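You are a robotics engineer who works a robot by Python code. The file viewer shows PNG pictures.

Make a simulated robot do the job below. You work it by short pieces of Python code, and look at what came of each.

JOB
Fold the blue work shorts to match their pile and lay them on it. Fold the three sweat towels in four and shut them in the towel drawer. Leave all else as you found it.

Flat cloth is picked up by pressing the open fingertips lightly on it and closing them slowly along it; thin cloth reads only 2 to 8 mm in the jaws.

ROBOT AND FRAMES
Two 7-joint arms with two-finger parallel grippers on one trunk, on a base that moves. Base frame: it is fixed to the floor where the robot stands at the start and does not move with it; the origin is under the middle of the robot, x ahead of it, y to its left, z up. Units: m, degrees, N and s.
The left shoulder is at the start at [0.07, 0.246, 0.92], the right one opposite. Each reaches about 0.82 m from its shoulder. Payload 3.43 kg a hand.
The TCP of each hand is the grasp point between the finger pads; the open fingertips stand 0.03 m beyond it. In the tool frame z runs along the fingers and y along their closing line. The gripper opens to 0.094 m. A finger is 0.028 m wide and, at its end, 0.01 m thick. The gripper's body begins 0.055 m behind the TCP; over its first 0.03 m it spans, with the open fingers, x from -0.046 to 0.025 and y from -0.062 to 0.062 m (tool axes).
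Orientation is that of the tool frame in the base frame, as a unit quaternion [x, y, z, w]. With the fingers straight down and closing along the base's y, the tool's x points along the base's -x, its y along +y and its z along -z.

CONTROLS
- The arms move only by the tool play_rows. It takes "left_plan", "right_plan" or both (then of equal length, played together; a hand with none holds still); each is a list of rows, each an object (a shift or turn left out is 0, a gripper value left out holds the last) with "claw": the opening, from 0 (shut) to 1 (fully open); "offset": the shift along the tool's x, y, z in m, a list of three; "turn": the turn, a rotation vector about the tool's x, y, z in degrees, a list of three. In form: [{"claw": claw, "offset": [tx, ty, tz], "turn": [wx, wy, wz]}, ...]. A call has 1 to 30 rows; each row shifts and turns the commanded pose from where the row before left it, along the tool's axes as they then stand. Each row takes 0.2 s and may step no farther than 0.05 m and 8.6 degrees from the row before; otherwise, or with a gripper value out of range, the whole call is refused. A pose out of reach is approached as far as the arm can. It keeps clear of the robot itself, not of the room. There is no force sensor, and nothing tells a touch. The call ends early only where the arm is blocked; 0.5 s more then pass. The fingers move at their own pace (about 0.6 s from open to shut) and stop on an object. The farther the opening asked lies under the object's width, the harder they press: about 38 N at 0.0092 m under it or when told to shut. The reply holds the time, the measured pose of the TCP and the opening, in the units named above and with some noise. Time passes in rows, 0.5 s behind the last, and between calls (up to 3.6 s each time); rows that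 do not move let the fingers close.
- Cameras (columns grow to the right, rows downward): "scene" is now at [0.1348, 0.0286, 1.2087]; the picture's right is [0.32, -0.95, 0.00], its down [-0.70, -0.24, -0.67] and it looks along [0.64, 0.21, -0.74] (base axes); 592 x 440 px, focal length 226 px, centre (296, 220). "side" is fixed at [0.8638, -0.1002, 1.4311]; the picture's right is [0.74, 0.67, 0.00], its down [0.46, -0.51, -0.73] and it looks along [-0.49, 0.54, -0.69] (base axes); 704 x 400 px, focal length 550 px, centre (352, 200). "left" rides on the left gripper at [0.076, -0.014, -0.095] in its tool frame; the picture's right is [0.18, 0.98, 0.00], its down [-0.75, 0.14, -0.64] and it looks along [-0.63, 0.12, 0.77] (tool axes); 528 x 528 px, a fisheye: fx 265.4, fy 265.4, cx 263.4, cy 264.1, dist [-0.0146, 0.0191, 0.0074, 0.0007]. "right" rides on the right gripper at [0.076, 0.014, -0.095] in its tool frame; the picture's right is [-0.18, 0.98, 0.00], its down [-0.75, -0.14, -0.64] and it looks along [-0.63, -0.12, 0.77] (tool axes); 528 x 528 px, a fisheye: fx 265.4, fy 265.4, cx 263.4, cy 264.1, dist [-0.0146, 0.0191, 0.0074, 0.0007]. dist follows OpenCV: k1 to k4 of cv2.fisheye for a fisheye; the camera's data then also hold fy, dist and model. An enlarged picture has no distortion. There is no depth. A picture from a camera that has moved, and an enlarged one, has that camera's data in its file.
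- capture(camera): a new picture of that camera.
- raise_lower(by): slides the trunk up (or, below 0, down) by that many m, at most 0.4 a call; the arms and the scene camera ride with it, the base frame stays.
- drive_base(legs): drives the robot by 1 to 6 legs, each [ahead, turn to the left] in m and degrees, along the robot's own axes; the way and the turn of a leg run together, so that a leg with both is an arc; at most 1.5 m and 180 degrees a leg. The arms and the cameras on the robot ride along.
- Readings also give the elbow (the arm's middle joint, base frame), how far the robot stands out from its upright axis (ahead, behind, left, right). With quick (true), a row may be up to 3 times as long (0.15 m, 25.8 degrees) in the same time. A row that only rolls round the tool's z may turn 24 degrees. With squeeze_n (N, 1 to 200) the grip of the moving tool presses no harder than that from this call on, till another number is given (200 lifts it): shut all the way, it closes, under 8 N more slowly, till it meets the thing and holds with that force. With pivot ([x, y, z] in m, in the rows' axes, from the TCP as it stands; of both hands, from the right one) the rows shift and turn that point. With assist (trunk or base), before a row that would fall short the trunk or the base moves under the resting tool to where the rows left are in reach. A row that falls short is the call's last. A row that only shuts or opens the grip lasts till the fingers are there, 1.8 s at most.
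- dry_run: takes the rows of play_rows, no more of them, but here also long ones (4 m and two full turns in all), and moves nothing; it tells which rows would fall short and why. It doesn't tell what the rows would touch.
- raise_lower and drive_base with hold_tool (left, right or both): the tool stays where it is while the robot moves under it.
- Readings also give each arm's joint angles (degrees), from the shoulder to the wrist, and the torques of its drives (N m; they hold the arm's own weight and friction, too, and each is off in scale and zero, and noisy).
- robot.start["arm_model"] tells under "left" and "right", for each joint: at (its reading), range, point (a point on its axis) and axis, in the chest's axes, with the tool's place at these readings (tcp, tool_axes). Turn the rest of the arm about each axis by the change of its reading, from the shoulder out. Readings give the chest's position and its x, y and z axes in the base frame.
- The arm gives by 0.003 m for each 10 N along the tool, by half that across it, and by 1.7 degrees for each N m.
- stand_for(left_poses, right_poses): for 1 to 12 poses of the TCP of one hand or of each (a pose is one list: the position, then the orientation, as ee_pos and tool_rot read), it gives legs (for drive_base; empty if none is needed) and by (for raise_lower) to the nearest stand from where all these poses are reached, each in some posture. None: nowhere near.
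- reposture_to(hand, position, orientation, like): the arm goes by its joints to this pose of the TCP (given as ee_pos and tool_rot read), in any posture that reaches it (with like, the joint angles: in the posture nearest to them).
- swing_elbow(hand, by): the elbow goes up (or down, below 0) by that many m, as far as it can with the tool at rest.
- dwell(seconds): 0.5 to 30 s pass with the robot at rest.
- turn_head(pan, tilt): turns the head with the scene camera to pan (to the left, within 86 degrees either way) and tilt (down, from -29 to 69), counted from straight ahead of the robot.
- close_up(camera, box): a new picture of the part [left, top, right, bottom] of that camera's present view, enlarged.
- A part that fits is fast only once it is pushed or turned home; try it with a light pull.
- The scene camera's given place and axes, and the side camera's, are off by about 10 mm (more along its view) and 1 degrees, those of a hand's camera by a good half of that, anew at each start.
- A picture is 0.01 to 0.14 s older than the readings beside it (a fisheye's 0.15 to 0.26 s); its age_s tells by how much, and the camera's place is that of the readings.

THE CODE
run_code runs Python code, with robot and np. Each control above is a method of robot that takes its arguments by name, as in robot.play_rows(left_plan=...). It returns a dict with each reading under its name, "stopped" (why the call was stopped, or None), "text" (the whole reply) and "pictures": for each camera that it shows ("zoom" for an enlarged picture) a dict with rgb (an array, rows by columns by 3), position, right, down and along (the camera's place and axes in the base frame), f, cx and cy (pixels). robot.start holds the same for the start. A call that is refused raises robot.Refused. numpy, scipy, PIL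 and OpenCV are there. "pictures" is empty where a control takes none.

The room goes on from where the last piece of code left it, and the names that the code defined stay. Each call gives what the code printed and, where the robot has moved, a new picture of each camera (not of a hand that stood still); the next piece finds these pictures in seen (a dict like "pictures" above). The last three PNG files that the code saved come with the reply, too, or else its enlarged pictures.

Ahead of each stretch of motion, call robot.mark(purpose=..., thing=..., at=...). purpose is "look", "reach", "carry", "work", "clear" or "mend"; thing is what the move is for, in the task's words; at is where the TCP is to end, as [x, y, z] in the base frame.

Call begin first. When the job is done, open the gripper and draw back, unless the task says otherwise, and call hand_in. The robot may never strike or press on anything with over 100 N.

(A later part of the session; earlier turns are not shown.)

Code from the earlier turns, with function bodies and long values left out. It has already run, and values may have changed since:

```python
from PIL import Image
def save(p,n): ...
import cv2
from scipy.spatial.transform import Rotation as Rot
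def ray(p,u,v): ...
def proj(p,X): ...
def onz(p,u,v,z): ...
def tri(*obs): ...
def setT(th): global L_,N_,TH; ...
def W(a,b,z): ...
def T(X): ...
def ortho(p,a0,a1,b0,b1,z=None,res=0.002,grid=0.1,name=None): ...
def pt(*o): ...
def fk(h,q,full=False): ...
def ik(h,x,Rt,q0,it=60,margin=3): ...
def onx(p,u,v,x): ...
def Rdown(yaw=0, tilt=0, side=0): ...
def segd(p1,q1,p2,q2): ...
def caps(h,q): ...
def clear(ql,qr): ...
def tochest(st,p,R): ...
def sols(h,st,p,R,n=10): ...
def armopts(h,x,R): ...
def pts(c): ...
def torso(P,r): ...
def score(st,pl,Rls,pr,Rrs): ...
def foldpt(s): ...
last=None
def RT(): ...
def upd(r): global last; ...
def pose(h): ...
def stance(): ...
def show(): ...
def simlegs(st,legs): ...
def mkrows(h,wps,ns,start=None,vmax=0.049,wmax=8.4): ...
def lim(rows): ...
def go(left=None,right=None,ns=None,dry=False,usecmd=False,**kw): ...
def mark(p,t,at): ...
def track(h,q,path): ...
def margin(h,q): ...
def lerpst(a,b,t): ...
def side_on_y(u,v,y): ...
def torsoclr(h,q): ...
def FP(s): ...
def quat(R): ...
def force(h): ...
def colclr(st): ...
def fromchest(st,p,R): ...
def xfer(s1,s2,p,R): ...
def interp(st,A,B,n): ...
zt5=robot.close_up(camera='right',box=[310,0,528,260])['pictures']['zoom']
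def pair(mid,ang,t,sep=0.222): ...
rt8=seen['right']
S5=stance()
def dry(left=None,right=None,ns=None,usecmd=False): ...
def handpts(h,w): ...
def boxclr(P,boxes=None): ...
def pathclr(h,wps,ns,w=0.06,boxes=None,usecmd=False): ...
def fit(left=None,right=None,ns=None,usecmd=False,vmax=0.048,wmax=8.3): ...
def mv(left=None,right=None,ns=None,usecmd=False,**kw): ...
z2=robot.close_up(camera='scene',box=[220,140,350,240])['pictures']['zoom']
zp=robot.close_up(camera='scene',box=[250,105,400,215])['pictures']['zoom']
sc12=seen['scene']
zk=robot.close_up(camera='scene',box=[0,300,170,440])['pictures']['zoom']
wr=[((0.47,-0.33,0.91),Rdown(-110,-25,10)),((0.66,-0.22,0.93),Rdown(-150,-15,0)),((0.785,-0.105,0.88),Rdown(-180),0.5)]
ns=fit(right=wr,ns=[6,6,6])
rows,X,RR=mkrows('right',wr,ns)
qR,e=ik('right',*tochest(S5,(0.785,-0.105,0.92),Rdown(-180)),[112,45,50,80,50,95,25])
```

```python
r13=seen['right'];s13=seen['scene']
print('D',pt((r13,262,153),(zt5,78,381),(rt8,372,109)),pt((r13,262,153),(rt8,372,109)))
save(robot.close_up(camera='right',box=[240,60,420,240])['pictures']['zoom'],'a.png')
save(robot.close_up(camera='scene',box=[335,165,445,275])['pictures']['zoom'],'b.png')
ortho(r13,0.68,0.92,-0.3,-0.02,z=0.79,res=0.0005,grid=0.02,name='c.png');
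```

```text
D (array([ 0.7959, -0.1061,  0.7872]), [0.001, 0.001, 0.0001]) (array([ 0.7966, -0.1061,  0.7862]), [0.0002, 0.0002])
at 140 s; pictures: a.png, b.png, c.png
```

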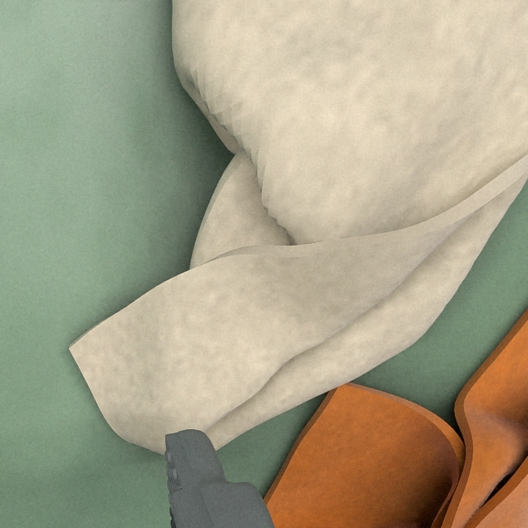

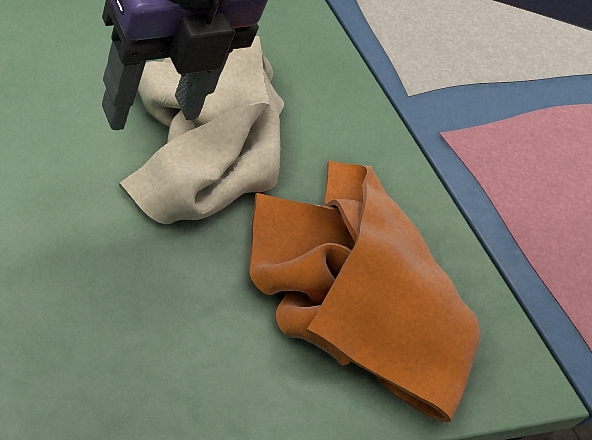

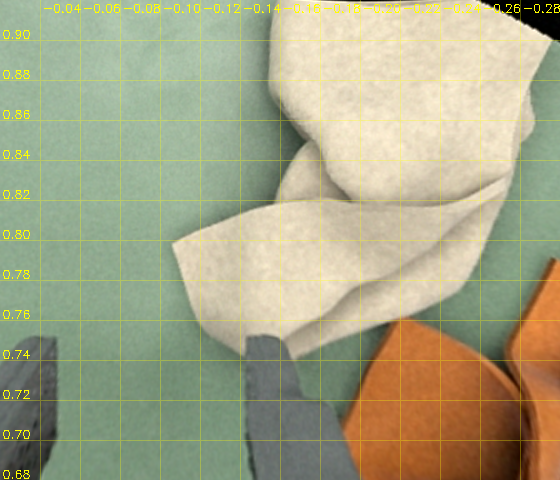

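```python
mv(right=[((0.794,-0.116,0.83),Rdown(-180),0.46),((0.794,-0.116,0.810),)],ns=[4,2])
mark('work','beige sweat towel',(0.78,-0.11,0.87))
mv(right=[((0.794,-0.134,0.8105),None,0.0),(None,None,0.0)],ns=[7,2],usecmd=True,squeeze_n=20)
mv(right=[((0.785,-0.125,0.87),)],ns=[3],usecmd=True)
save(robot.close_up(camera='right',box=[190,110,370,290])['pictures']['zoom'],'a.png')
save(robot.close_up(camera='scene',box=[325,155,435,265])['pictures']['zoom'],'b.png')
```

```text
[array([0.027, 0.067])] every row is in reach
right at [ 0.7934 -0.1157  0.8137] err mm [-0.6  0.3  3.7] deg 0.8 w 0.0437
[array([0.004, 0.   ])] every row is in reach
right at [ 0.7937 -0.1331  0.814 ] err mm [-0.3  0.9  3.5] deg 0.6 w 0.0059
[array([0.025, 0.   ])] every row is in reach
right at [ 0.7844 -0.1246  0.8699] err mm [-0.6  0.4 -0.1] deg 0.5 w 0.0057
at 146 s; pictures: scene, right, side, a.png, b.png
```

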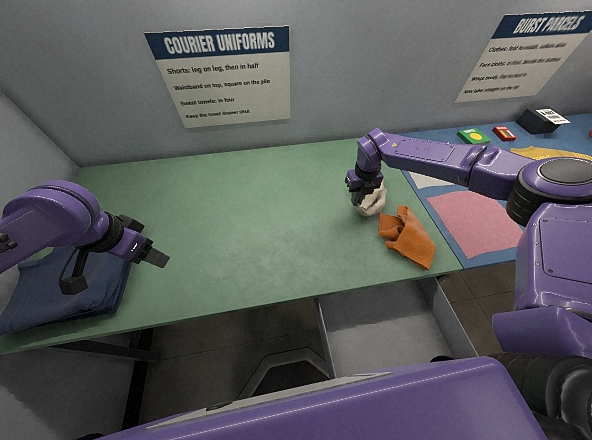

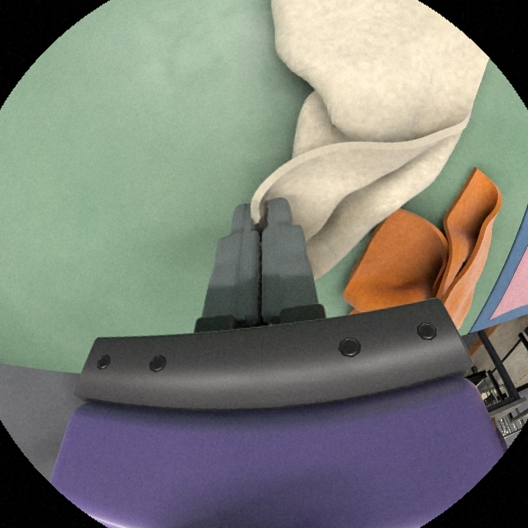

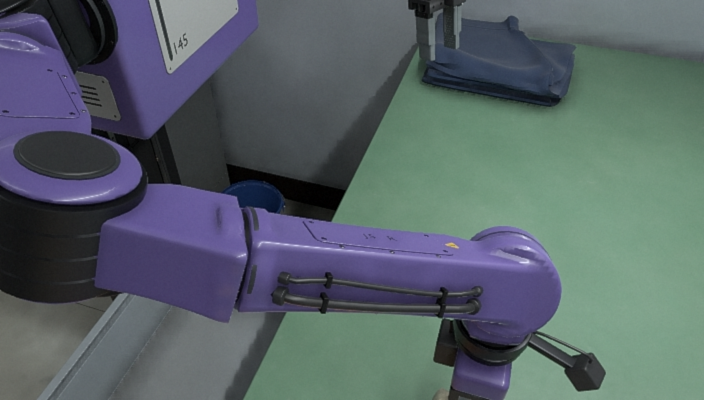

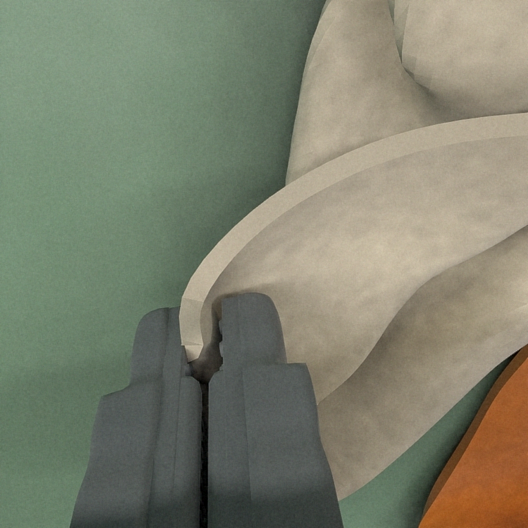

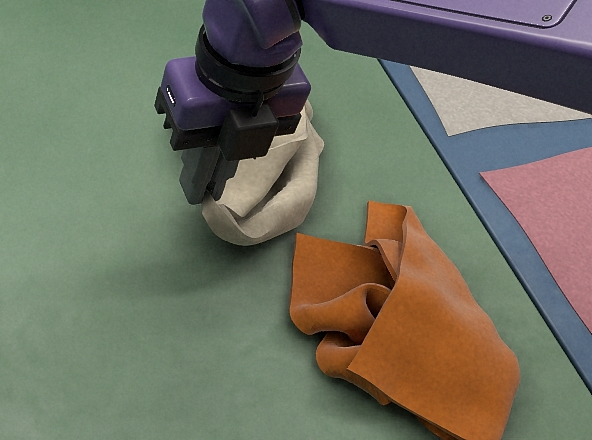

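```python
mark('work','beige sweat towel',(0.74,0.12,1.2))
mv(right=[((0.78,-0.08,1.04),Rdown(-170)),((0.74,0.12,1.20),Rdown(-135))],ns=[6,8],usecmd=True);show()
save(robot.close_up(camera='scene',box=[170,40,400,250])['pictures']['zoom'],'b.png')
```

```text
[array([0.04 , 4.375])] every row is in reach
right at [0.7403 0.1216 1.1991] err mm [ 0.3  1.6 -0.9] deg 0.3 w 0.0057
t 148.9 stance (np.float64(0.2046), np.float64(0.1764), np.float64(-0.2), 1.1605) out [0.63, 0.27, 0.59, 0.37]
left [0.6203 0.4405 0.9798] z-axis [ 0.15 -0.09 -0.99] y-axis [ 0.5   0.86 -0.  ] w 0.0524 q [84.4, 78.3, 97.0, 130.2, -62.8, -99.4, 52.2] elbow [0.36 0.7  1.16]
right [0.7403 0.1216 1.1991] z-axis [ 0.  0. -1.] y-axis [ 0.7  -0.71  0.  ] w 0.0057 q [128.0, 14.4, 71.1, 67.7, 85.8, 120.0, -36.2] elbow [ 0.51 -0.11  1.33]
at 150 s; pictures: scene, right, side, b.png
```

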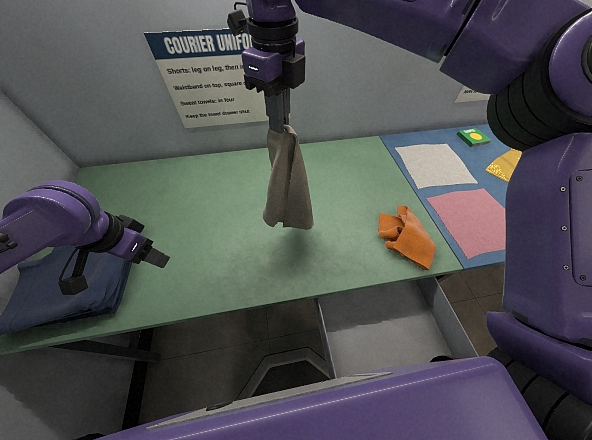

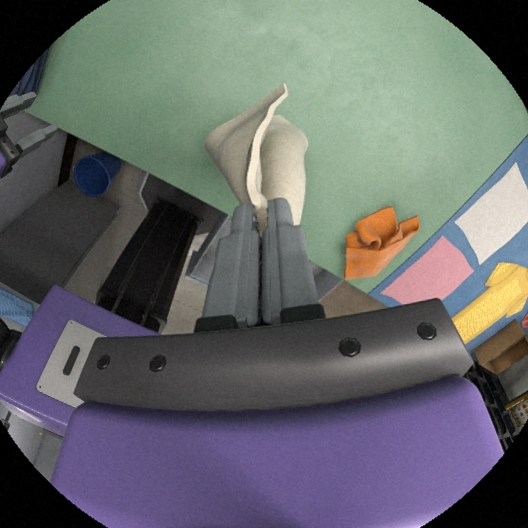

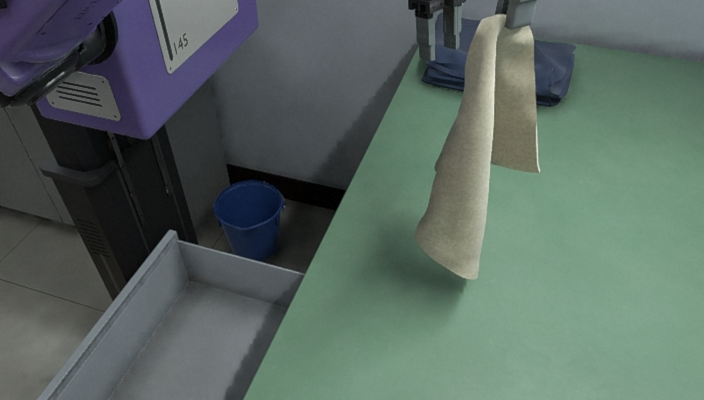

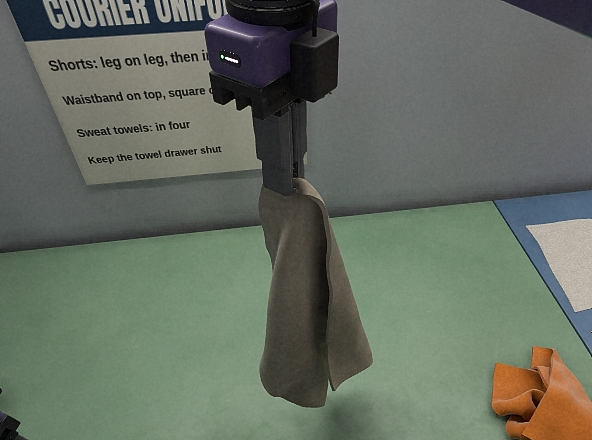

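```python
za=robot.close_up(camera='right',box=[185,65,335,215])['pictures']['zoom'];save(za,'a.png')
zb=robot.close_up(camera='side',box=[330,0,640,300])['pictures']['zoom'];save(zb,'b.png')
lc=robot.capture(camera='left')['pictures']['left'];save(lc,'c.png')
print('corner',pt((seen['right'],286,84),(seen['side'],539,172)))
print('low',pt((seen['scene'],307,229),(seen['side'],478,278)),pt((seen['scene'],313,222),(seen['side'],478,278)),pt((seen['scene'],283,226),(seen['side'],435,170)))
```

```text
corner (array([0.8097, 0.142 , 0.9742]), [0.0037, 0.0037])
low (array([0.7466, 0.0661, 0.8123]), [0.0201, 0.0201]) (array([0.7488, 0.0449, 0.8402]), [0.0167, 0.0167]) (array([0.6708, 0.1421, 0.9392]), [0.0037, 0.0037])
at 156 s; pictures: a.png, b.png, c.png
```

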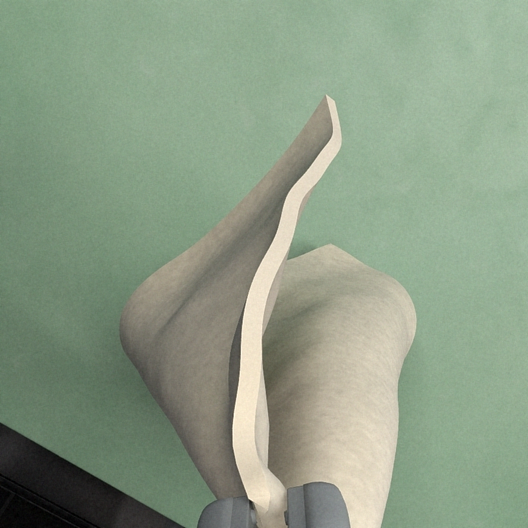

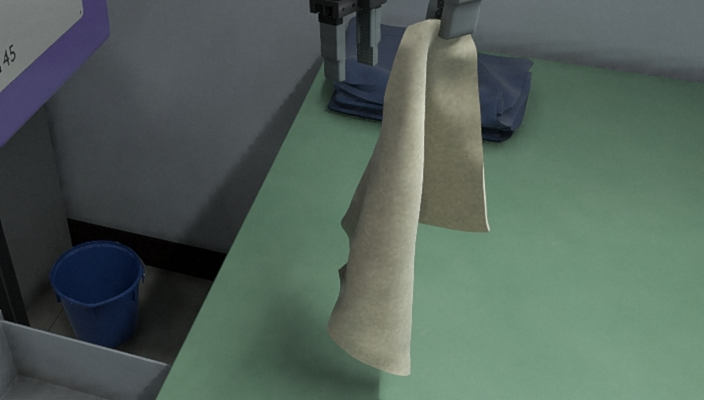

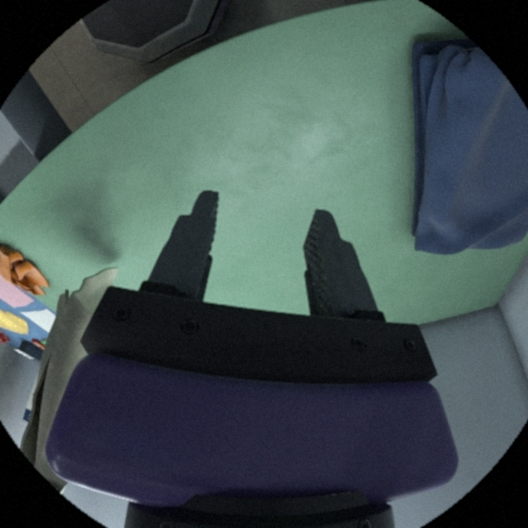

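```python
mark('reach','beige sweat towel',(0.70,0.215,0.975))
mv(left=[((0.715,0.31,1.0),Rdown(-100,68),0.75)],right=[((0.70,0.135,1.2),Rdown(-55))],ns=[12]);show()
za=robot.close_up(camera='right',box=[185,55,345,215])['pictures']['zoom'];save(za,'a.png')
zb=robot.close_up(camera='side',box=[330,0,640,300])['pictures']['zoom'];save(zb,'b.png')
zc=robot.close_up(camera='scene',box=[170,110,370,280])['pictures']['zoom'];save(zc,'c.png')
```

```text
[array([0.017, 7.354]), array([0.004, 6.691])] every row is in reach
left at [0.716  0.3106 0.9998] err mm [ 1.   0.6 -0.2] deg 0.3 w 0.0702
right at [0.7    0.1352 1.1996] err mm [ 0.   0.2 -0.4] deg 0.4 w 0.0057
t 159.4 stance (np.float64(0.2046), np.float64(0.1764), np.float64(-0.2), 1.1599) out [0.6, 0.27, 0.54, 0.38]
left [0.716  0.3106 0.9998] z-axis [-0.16 -0.91 -0.37] y-axis [ 0.99 -0.17  0.  ] w 0.0702 q [64.6, 54.7, 109.5, 90.5, -15.0, -79.7, -59.7] elbow [0.45 0.64 1.09]
right [0.7    0.1352 1.1996] z-axis [ 0. -0. -1.] y-axis [0.82 0.58 0.  ] w 0.0057 q [130.4, 17.4, 73.3, 77.7, 88.1, 117.9, -108.5] elbow [ 0.5  -0.13  1.34]
at 162 s; pictures: scene, right, left, side, a.png, b.png, c.png
```

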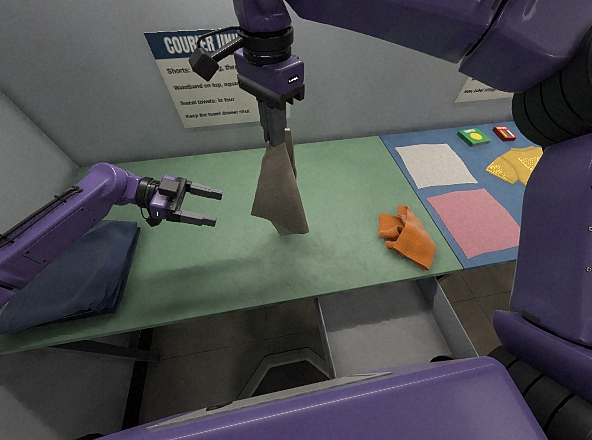

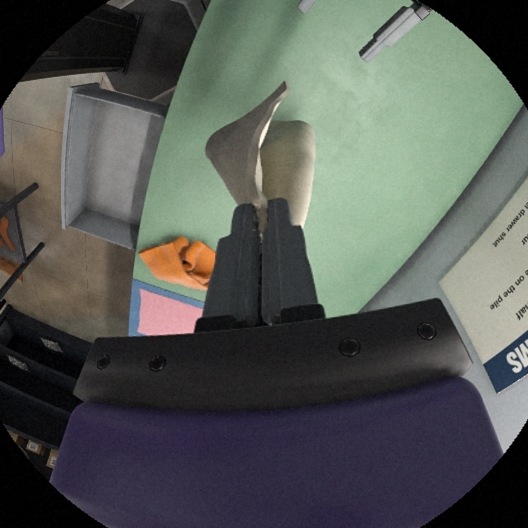

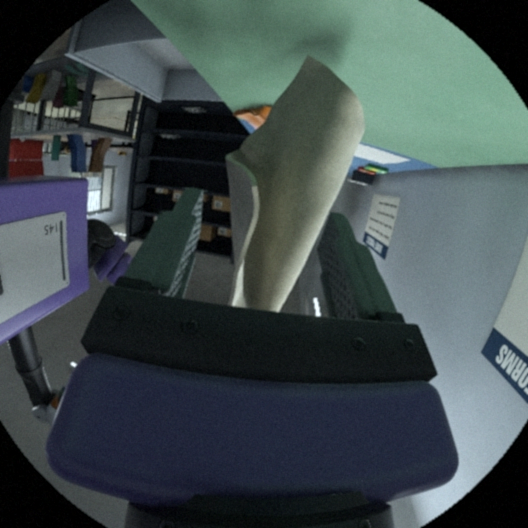

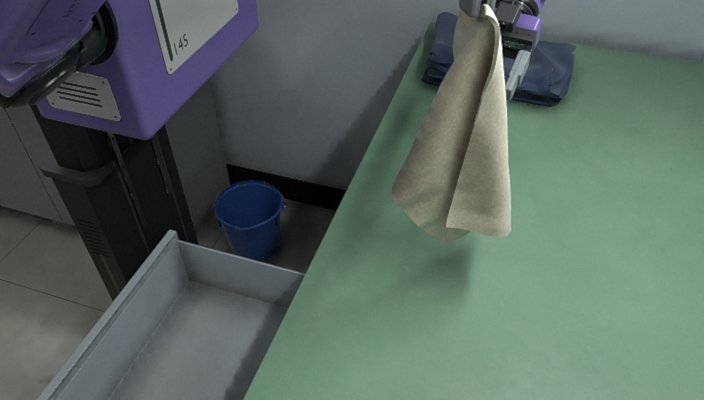

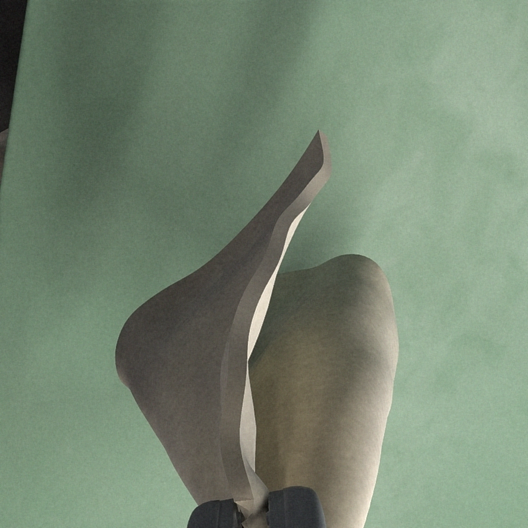

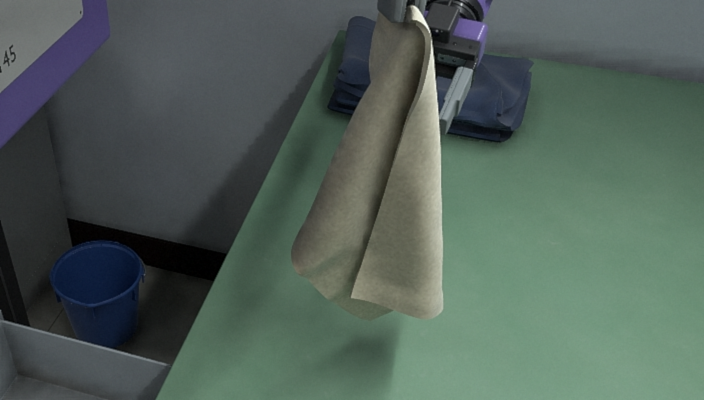

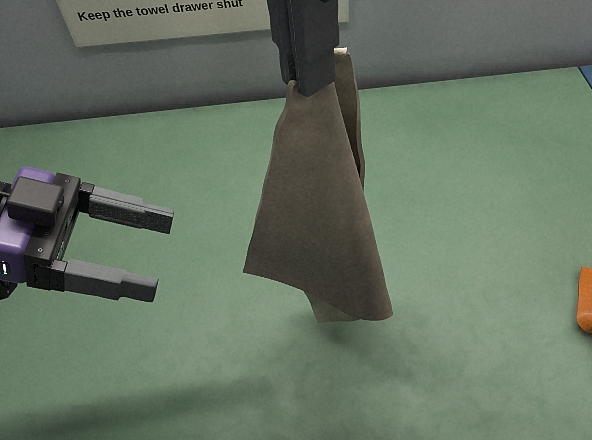

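```python
c,e=pt((zc,244,272),(za,319,130),(seen['left'],256,186));print(c,e)
print('bend',pt((zc,391,316),(za,117,365),(seen['left'],227,156)),'low',pt((seen['left'],308,56),(zb,358,317)))
Rl=Rdown(-100,68)
tcp=c+np.array([-0.004,-0.008,0.014]);print(tcp)
assert max(e)<0.008
mv(left=[(tcp-0.04*Rl[:,2],Rl,0.6),(tcp,),(None,None,0.0),(None,)],ns=[3,3,4,1],squeeze_n=15)
save(robot.close_up(camera='scene',box=[170,110,370,280])['pictures']['zoom'],'c.png')
```

```text
[0.6933 0.2175 0.9689] [0.0034, 0.0045, 0.0028]
bend (array([0.6368, 0.0824, 0.9372]), [0.0012, 0.0013, 0.0023]) low (array([0.7094, 0.1453, 0.8113]), [0.0078, 0.0078])
[0.6893 0.2095 0.9829]
[array([0.027, 0.112])] every row is in reach
left at [0.6895 0.2093 0.9828] err mm [ 0.2 -0.2 -0.1] deg 0.2 w 0.0073
at 169 s; pictures: scene, left, side, c.png
```

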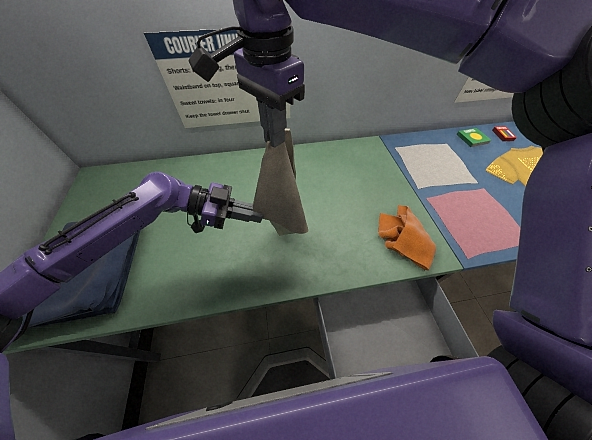

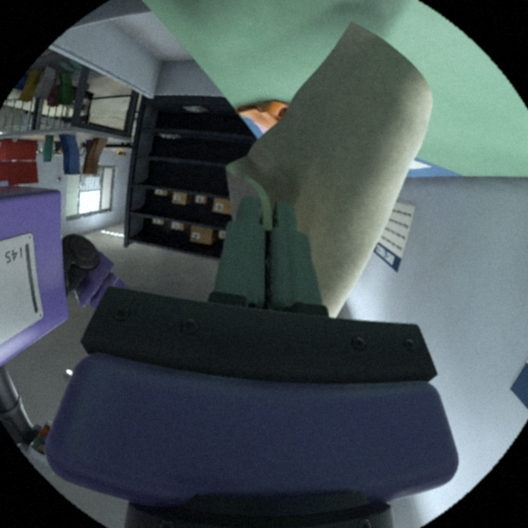

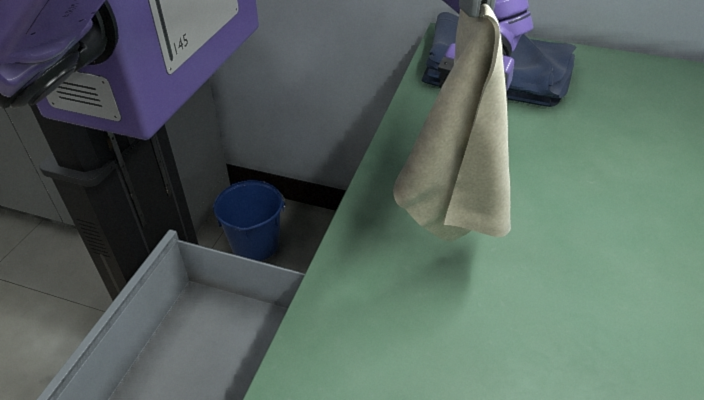

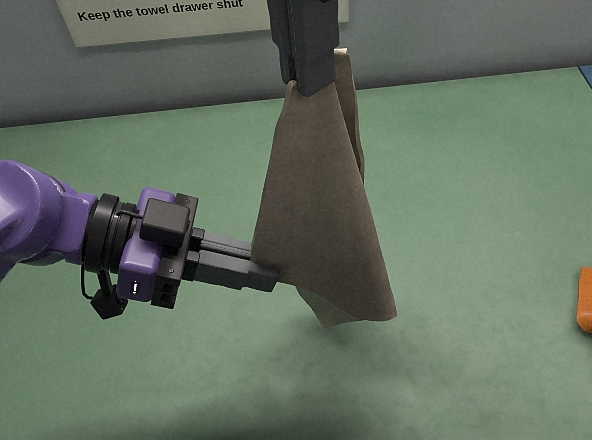

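```python
mark('work','beige sweat towel',(0.63,0.287,1.11))
mv(left=[((0.665,0.265,1.04),Rdown(-95,38)),((0.63,0.287,1.11),Rdown(-90,8))],right=[((0.665,0.085,1.17),Rdown(-75,-22)),((0.63,0.062,1.126),Rdown(-90,-45))],ns=[5,5],usecmd=True);show()
zc=robot.close_up(camera='scene',box=[130,130,390,330])['pictures']['zoom'];save(zc,'c.png')
```

```text
[array([0.019, 6.081]), array([0.016, 5.93 ])] every row is in reach
left at [0.6299 0.2862 1.1105] err mm [-0.1 -0.8  0.5] deg 0.6 w 0.0073
right at [0.6298 0.0606 1.1263] err mm [-0.2 -1.4  0.3] deg 0.2 w 0.0057
t 172.2 stance (np.float64(0.2046), np.float64(0.1764), np.float64(-0.2), 1.1606) out [0.48, 0.27, 0.5, 0.57]
left [0.6299 0.2862 1.1105] z-axis [ 0.   -0.13 -0.99] y-axis [1.   0.01 0.  ] w 0.0073 q [114.5, 45.2, 86.5, 112.8, -31.3, -108.1, 13.2] elbow [0.48 0.61 1.25]
right [0.6298 0.0606 1.1263] z-axis [-0.    0.71 -0.71] y-axis [1. 0. 0.] w 0.0057 q [107.8, 66.4, 87.8, 119.2, 110.7, 74.3, -62.1] elbow [ 0.41 -0.32  1.2 ]
at 173 s; pictures: scene, right, left, side, c.png
```

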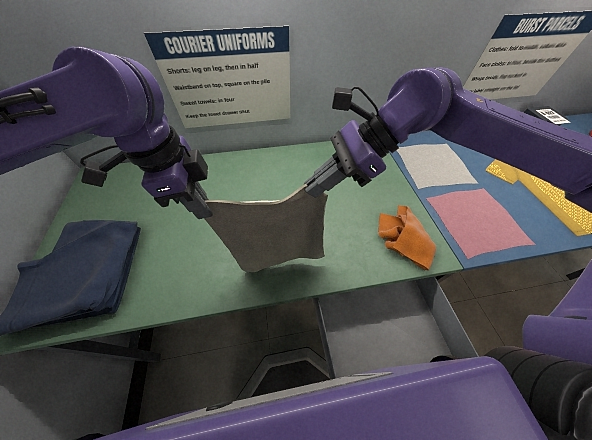

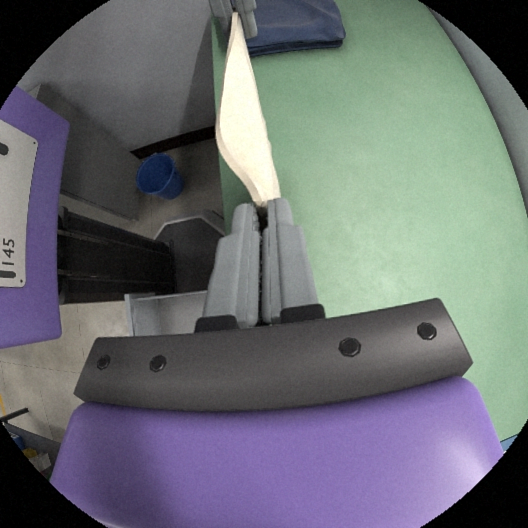

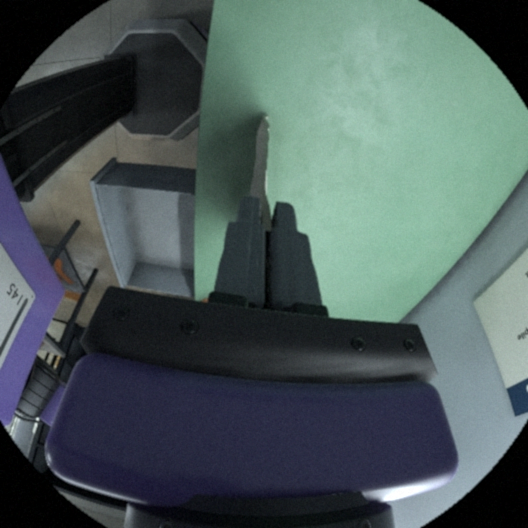

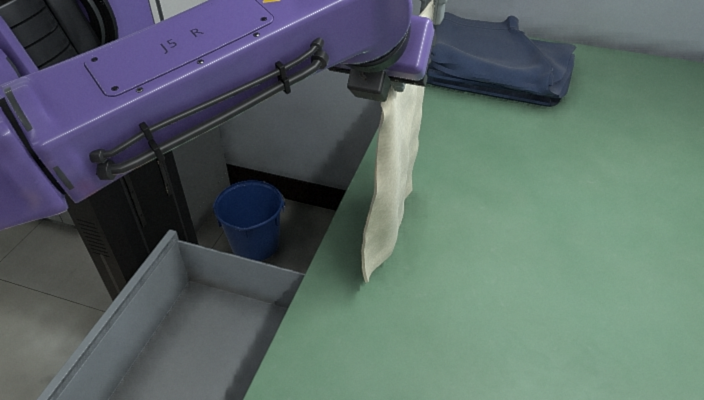

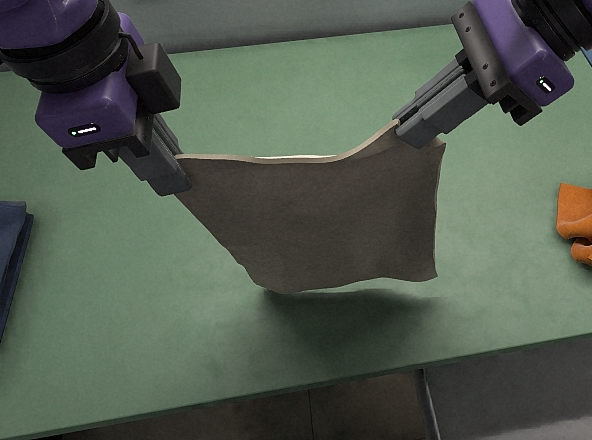

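```python
def ona(p,u,v,a):
    o,d=ray(p,u,v);o=T(o);d=T(d);return o+d*(a-o[0])/d[0]
for n,u,v in [('BR',437,277),('BL',256,283),('Bmid',290,292),('TR',444,142),('Rexit',399,121),('Lexit',178,156),('Ltip',178,194),('top mid',300,160)]: print(n,ona(zc,u,v,0.63))
print('BR',pt((zc,437,277),(seen['side'],366,281)),'BL',pt((zc,256,283),(seen['left'],266,116)))
```

```text
BR [0.63   0.0219 0.7929]
BL [0.63   0.2645 0.8623]
Bmid [0.63   0.2274 0.8209]
TR [0.63   0.0458 1.0866]
Rexit [0.63   0.0904 1.1228]
Lexit [0.63   0.2806 1.1151]
Ltip [0.63   0.2969 1.0638]
top mid [0.63   0.1808 1.0886]
BR (array([0.6159, 0.0256, 0.8172]), [0.0033, 0.0033]) BL (array([0.634 , 0.2727, 0.8434]), [0.0073, 0.0073])
at 173 s; pictures: none, as the robot has not moved
```

```python
mark('work','beige sweat towel',(0.76,0.287,0.875))
path=[(0.555,1.06),(0.60,1.025),(0.69,0.945),(0.76,0.88)]
mv(left=[((a,0.289,z-0.005),Rdown(-90,8)) for a,z in path],right=[((a,0.057,z+0.028),Rdown(-90,-45)) for a,z in path],ns=[4,3,5,4],usecmd=True)
zc=robot.close_up(camera='scene',box=[170,170,370,320])['pictures']['zoom'];save(zc,'a.png')
ortho(zc,0.5,0.85,-0.05,0.37,z=0.784,res=0.0008,grid=0.05,name='b.png');
```

```text
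[array([0.029, 0.   ]), array([0.028, 0.   ])] every row is in reach
left at [0.759  0.2895 0.8751] err mm [-1.   0.5  0.1] deg 0.4 w 0.0073
right at [0.7598 0.0556 0.9081] err mm [-0.2 -1.4  0.1] deg 0.2 w 0.0057
at 179 s; pictures: scene, right, left, side, a.png, b.png
```

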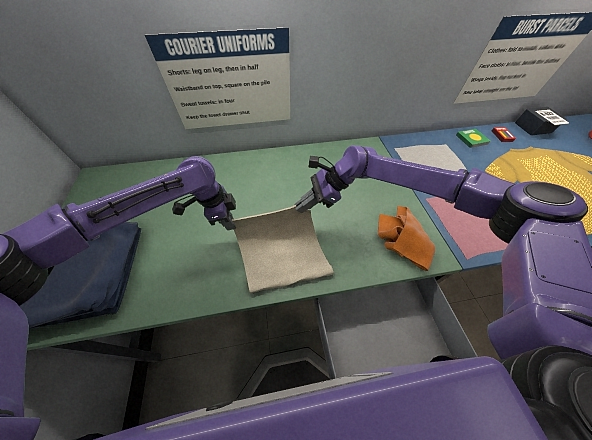

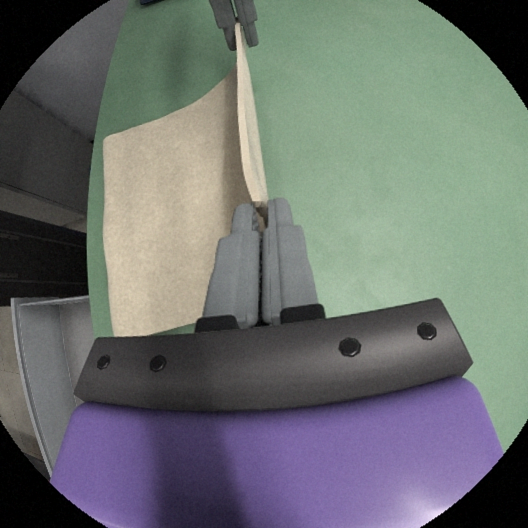

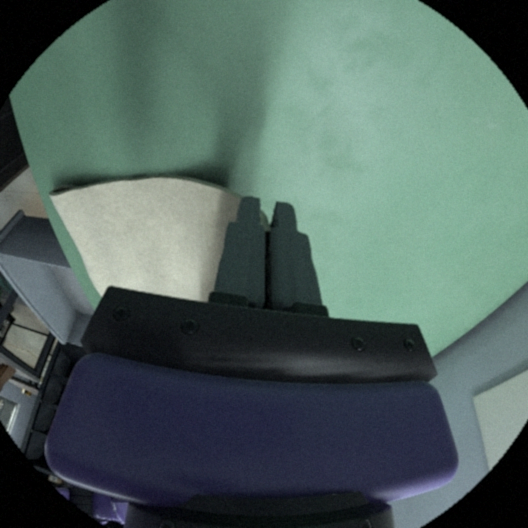

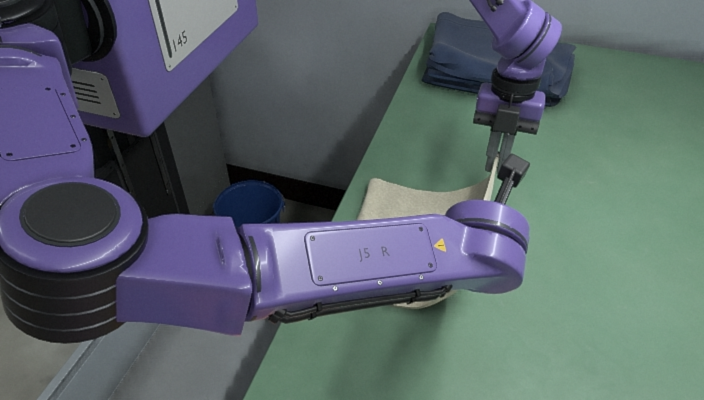

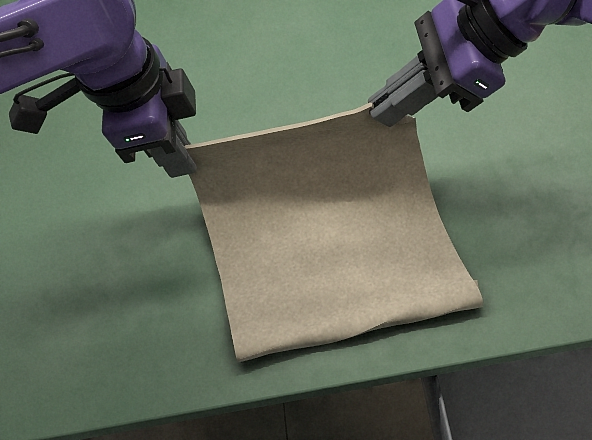

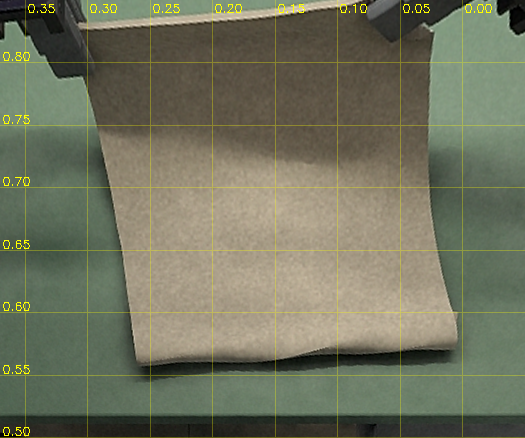

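```python
path=[(0.83,0.885)]
mv(left=[((a,0.289,z-0.005),Rdown(-90,8)) for a,z in path],right=[((a,0.057,z+0.028),Rdown(-90,-45)) for a,z in path],ns=[5],usecmd=True)
zc=robot.close_up(camera='scene',box=[170,160,370,310])['pictures']['zoom'];save(zc,'a.png')
ortho(zc,0.5,0.9,-0.05,0.37,z=0.784,res=0.0008,grid=0.05,name='b.png');
```

```text
[array([0.018, 0.   ]), array([0.018, 0.   ])] every row is in reach
left at [0.8287 0.2889 0.8803] err mm [-1.3 -0.1  0.3] deg 0.4 w 0.0073
right at [0.8294 0.0565 0.9131] err mm [-0.6 -0.5  0.1] deg 0.2 w 0.0057
at 181 s; pictures: scene, right, left, side, a.png, b.png
```

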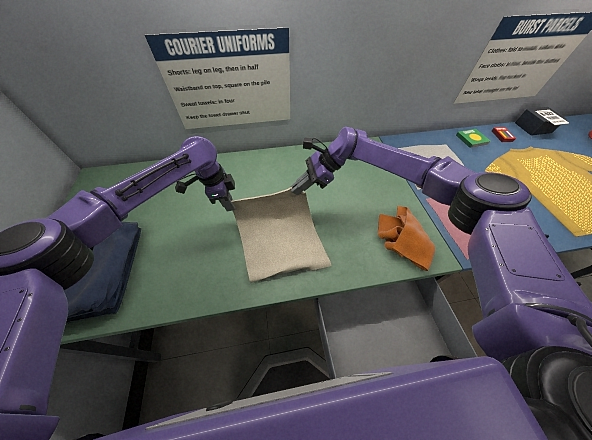

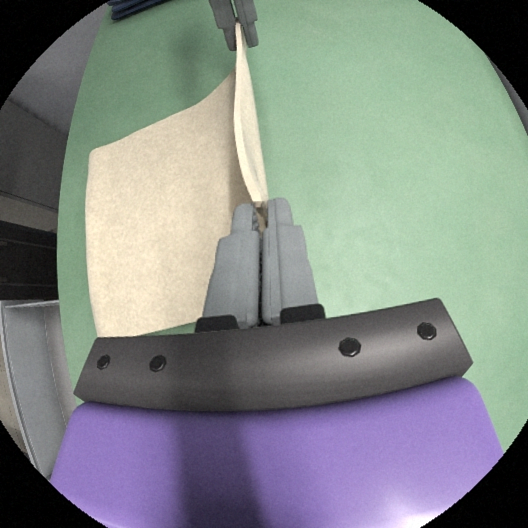

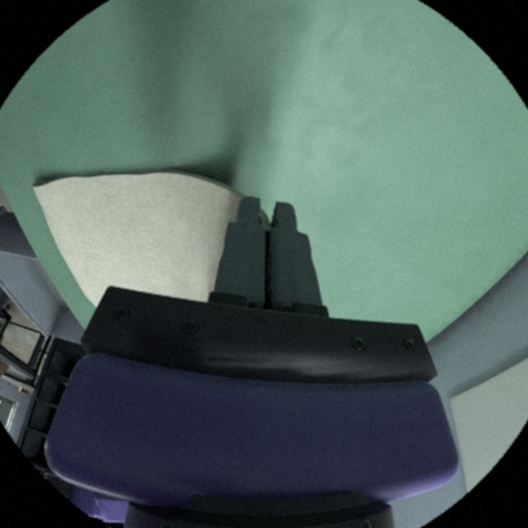

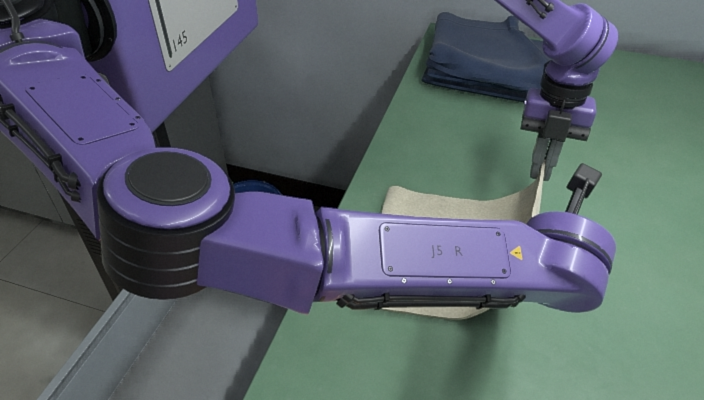

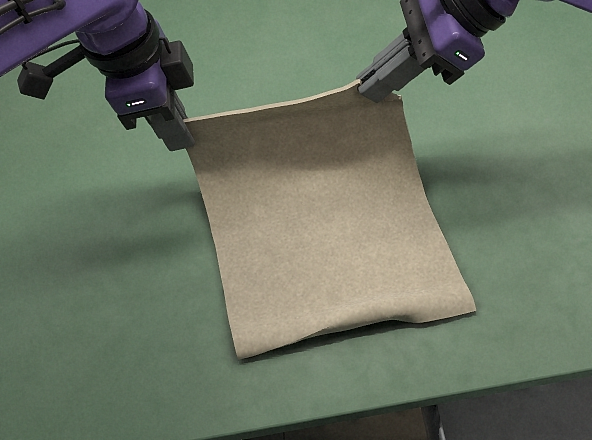

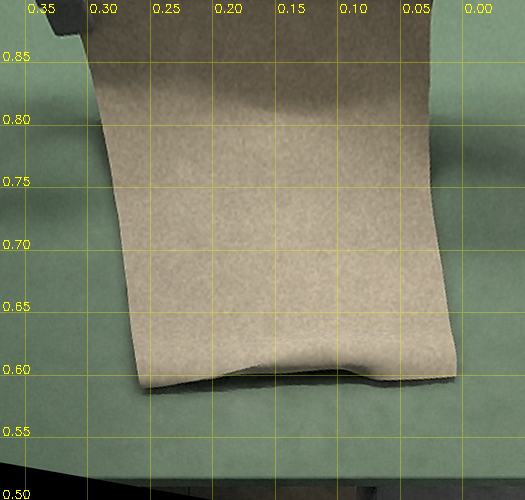

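```python
def RL(s): return Rdown(-90,8,s)
def RRr(s): return Rot.from_rotvec([0,-np.radians(s),0]).as_matrix()@Rdown(-90,-45)
def RL(s): return Rot.from_rotvec([0,-np.radians(s),0]).as_matrix()@Rdown(-90,8)
print(RL(30)[:,2],RRr(30)[:,2])
mark('work','beige sweat towel',(0.62,0.265,0.83))
path=[(0.83,0.925,0,0),(0.77,0.925,0,5),(0.71,0.905,-0.008,15)]
mv(left=[((a,0.287+db,z-0.005),RL(s)) for a,z,db,s in path],right=[((a,0.055+db,z+0.028),RRr(s)) for a,z,db,s in path],ns=[3,3,3],usecmd=True)
zc=robot.close_up(camera='scene',box=[170,160,370,310])['pictures']['zoom']
im=zc['rgb'].copy()
for h in ('left','right'):
    x,R=pose(h)
    for sx in (-1,1):
        u=proj(zc,RT()@(x+R@[sx*0.012,-0.012,0.03]));cv2.circle(im,(int(u[0]),int(u[1])),2,(255,0,0),-1)
Image.fromarray(im).save('a.png')
ortho(zc,0.5,0.9,-0.05,0.37,z=0.784,res=0.0008,grid=0.05,name='b.png');
ortho(seen['left'],0.5,0.9,-0.05,0.37,z=0.784,res=0.0008,grid=0.05,name='c.png');
```

```text
[ 0.4951 -0.1392 -0.8576] [ 0.3536  0.7071 -0.6124]
[array([0.025, 3.333]), array([0.025, 3.333])] every row is in reach
left at [0.7091 0.2786 0.8998] err mm [-0.9 -0.4 -0.2] deg 0.2 w 0.0073
right at [0.7105 0.0464 0.9336] err mm [ 0.5 -0.6  0.6] deg 0.3 w 0.0057
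at 185 s; pictures: scene, right, left, side, a.png, b.png, c.png
```

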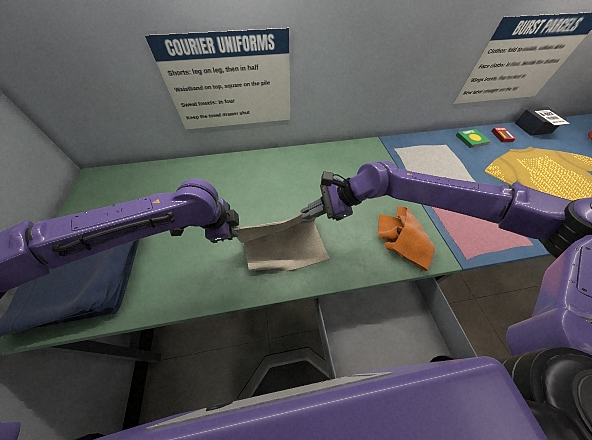

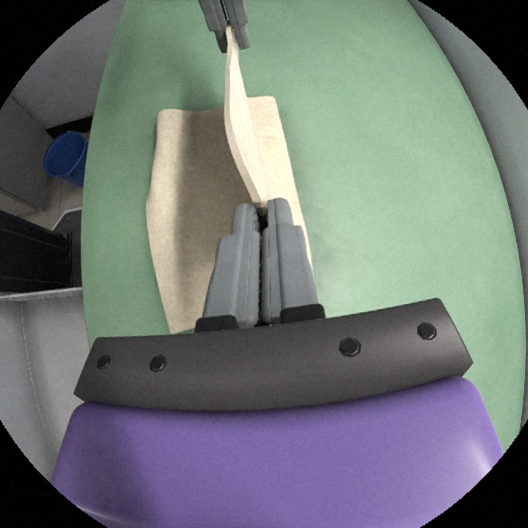

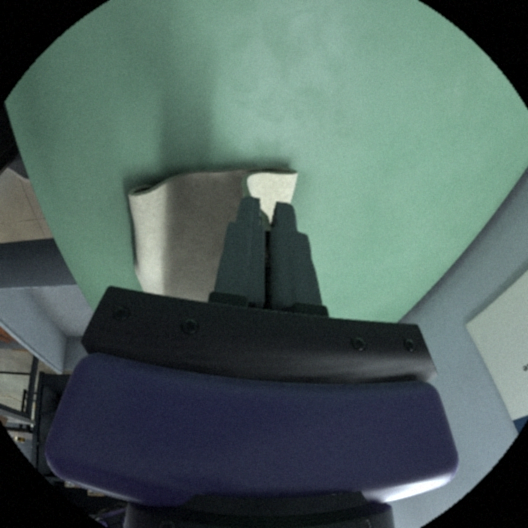

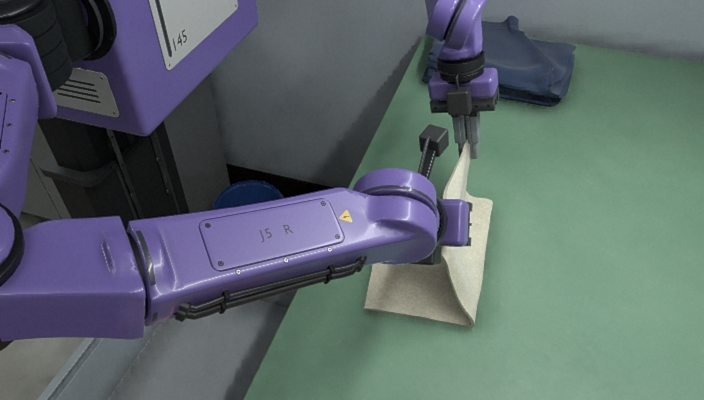

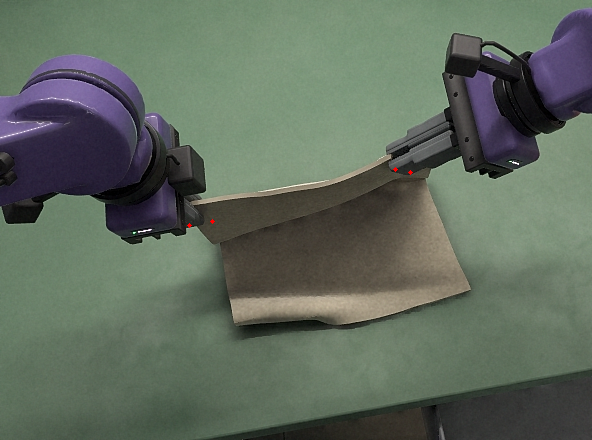

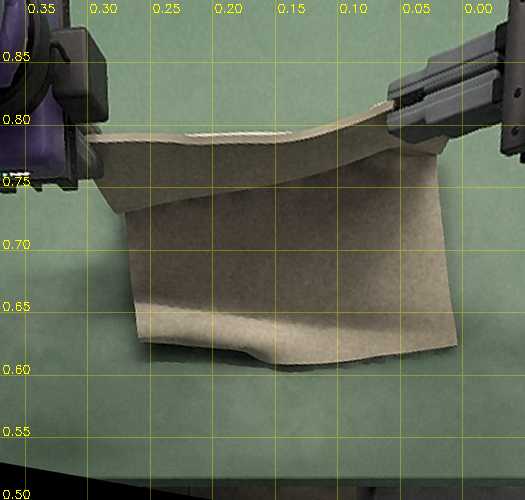

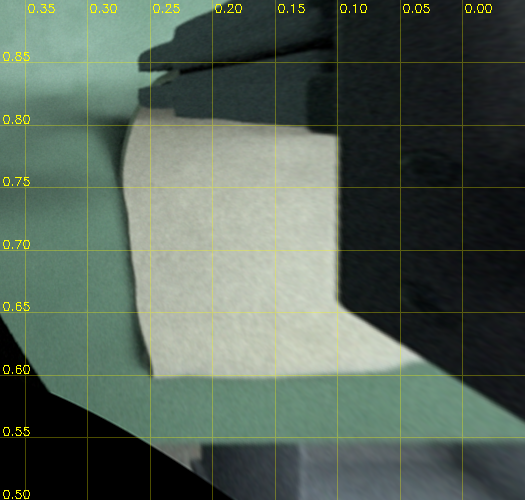

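```python
save(robot.close_up(camera='left',box=[110,130,320,300])['pictures']['zoom'],'a.png')
save(robot.close_up(camera='scene',box=[235,215,340,290])['pictures']['zoom'],'b.png')
ortho(seen['right'],0.5,0.9,-0.05,0.37,z=0.784,res=0.0008,grid=0.05,name='c.png');
print(T(onz(seen['left'],130,193,0.787)),T(onz(seen['left'],297,173,0.787)),T(onz(seen['side'],365,308,0.783)),T(onz(seen['side'],475,324,0.783)))
```

```text
[0.6278 0.2433 0.787 ] [0.7707 0.2626 0.787 ] [0.6191 0.0025 0.783 ] [0.772 0.025 0.783]
at 187 s; pictures: a.png, b.png, c.png
```

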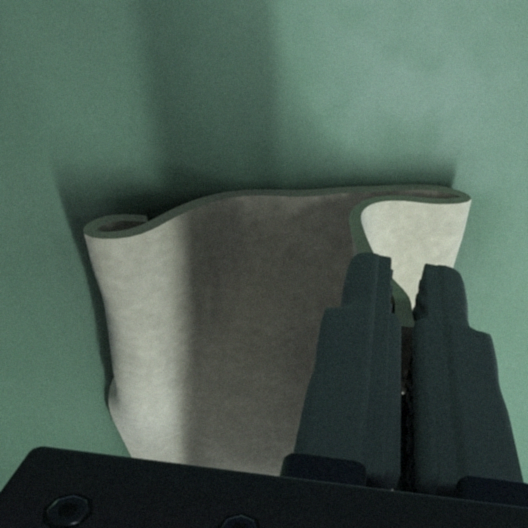

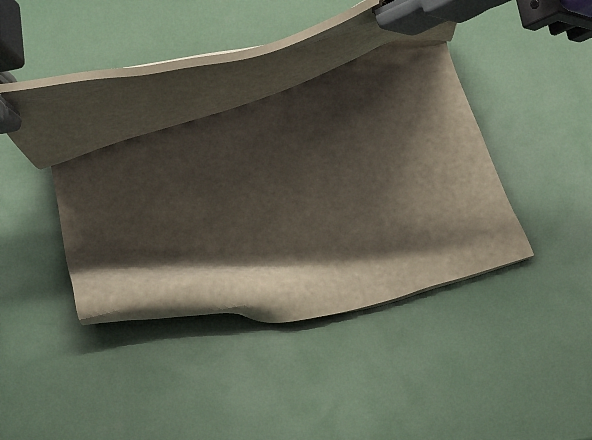

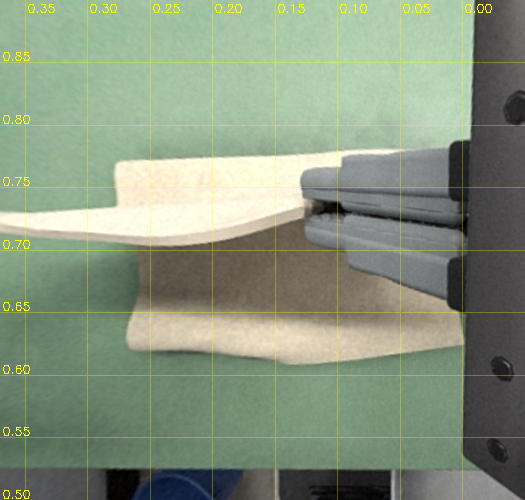

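```python
mark('mend','beige sweat towel',(0.55,0.287,1.105))
path=[(0.67,1.02,0,5),(0.55,1.11,0,0)]
mv(left=[((a,0.287+db,z-0.008),RL(s)) for a,z,db,s in path],right=[((a,0.055+db,z+0.032),RRr(s)) for a,z,db,s in path],ns=[5,6],usecmd=True)
zc=robot.close_up(camera='scene',box=[150,170,390,350])['pictures']['zoom'];save(zc,'a.png')
save(robot.close_up(camera='left',box=[180,60,350,230])['pictures']['zoom'],'b.png')
```

```text
[array([0.03, 2.  ]), array([0.03, 2.  ])] every row is in reach
left at [0.5494 0.2856 1.1019] err mm [-0.6 -1.4 -0.1] deg 0.5 w 0.007
right at [0.5502 0.0539 1.142 ] err mm [ 0.2 -1.1 -0. ] deg 0.3 w 0.0057
at 191 s; pictures: scene, right, left, side, a.png, b.png
```

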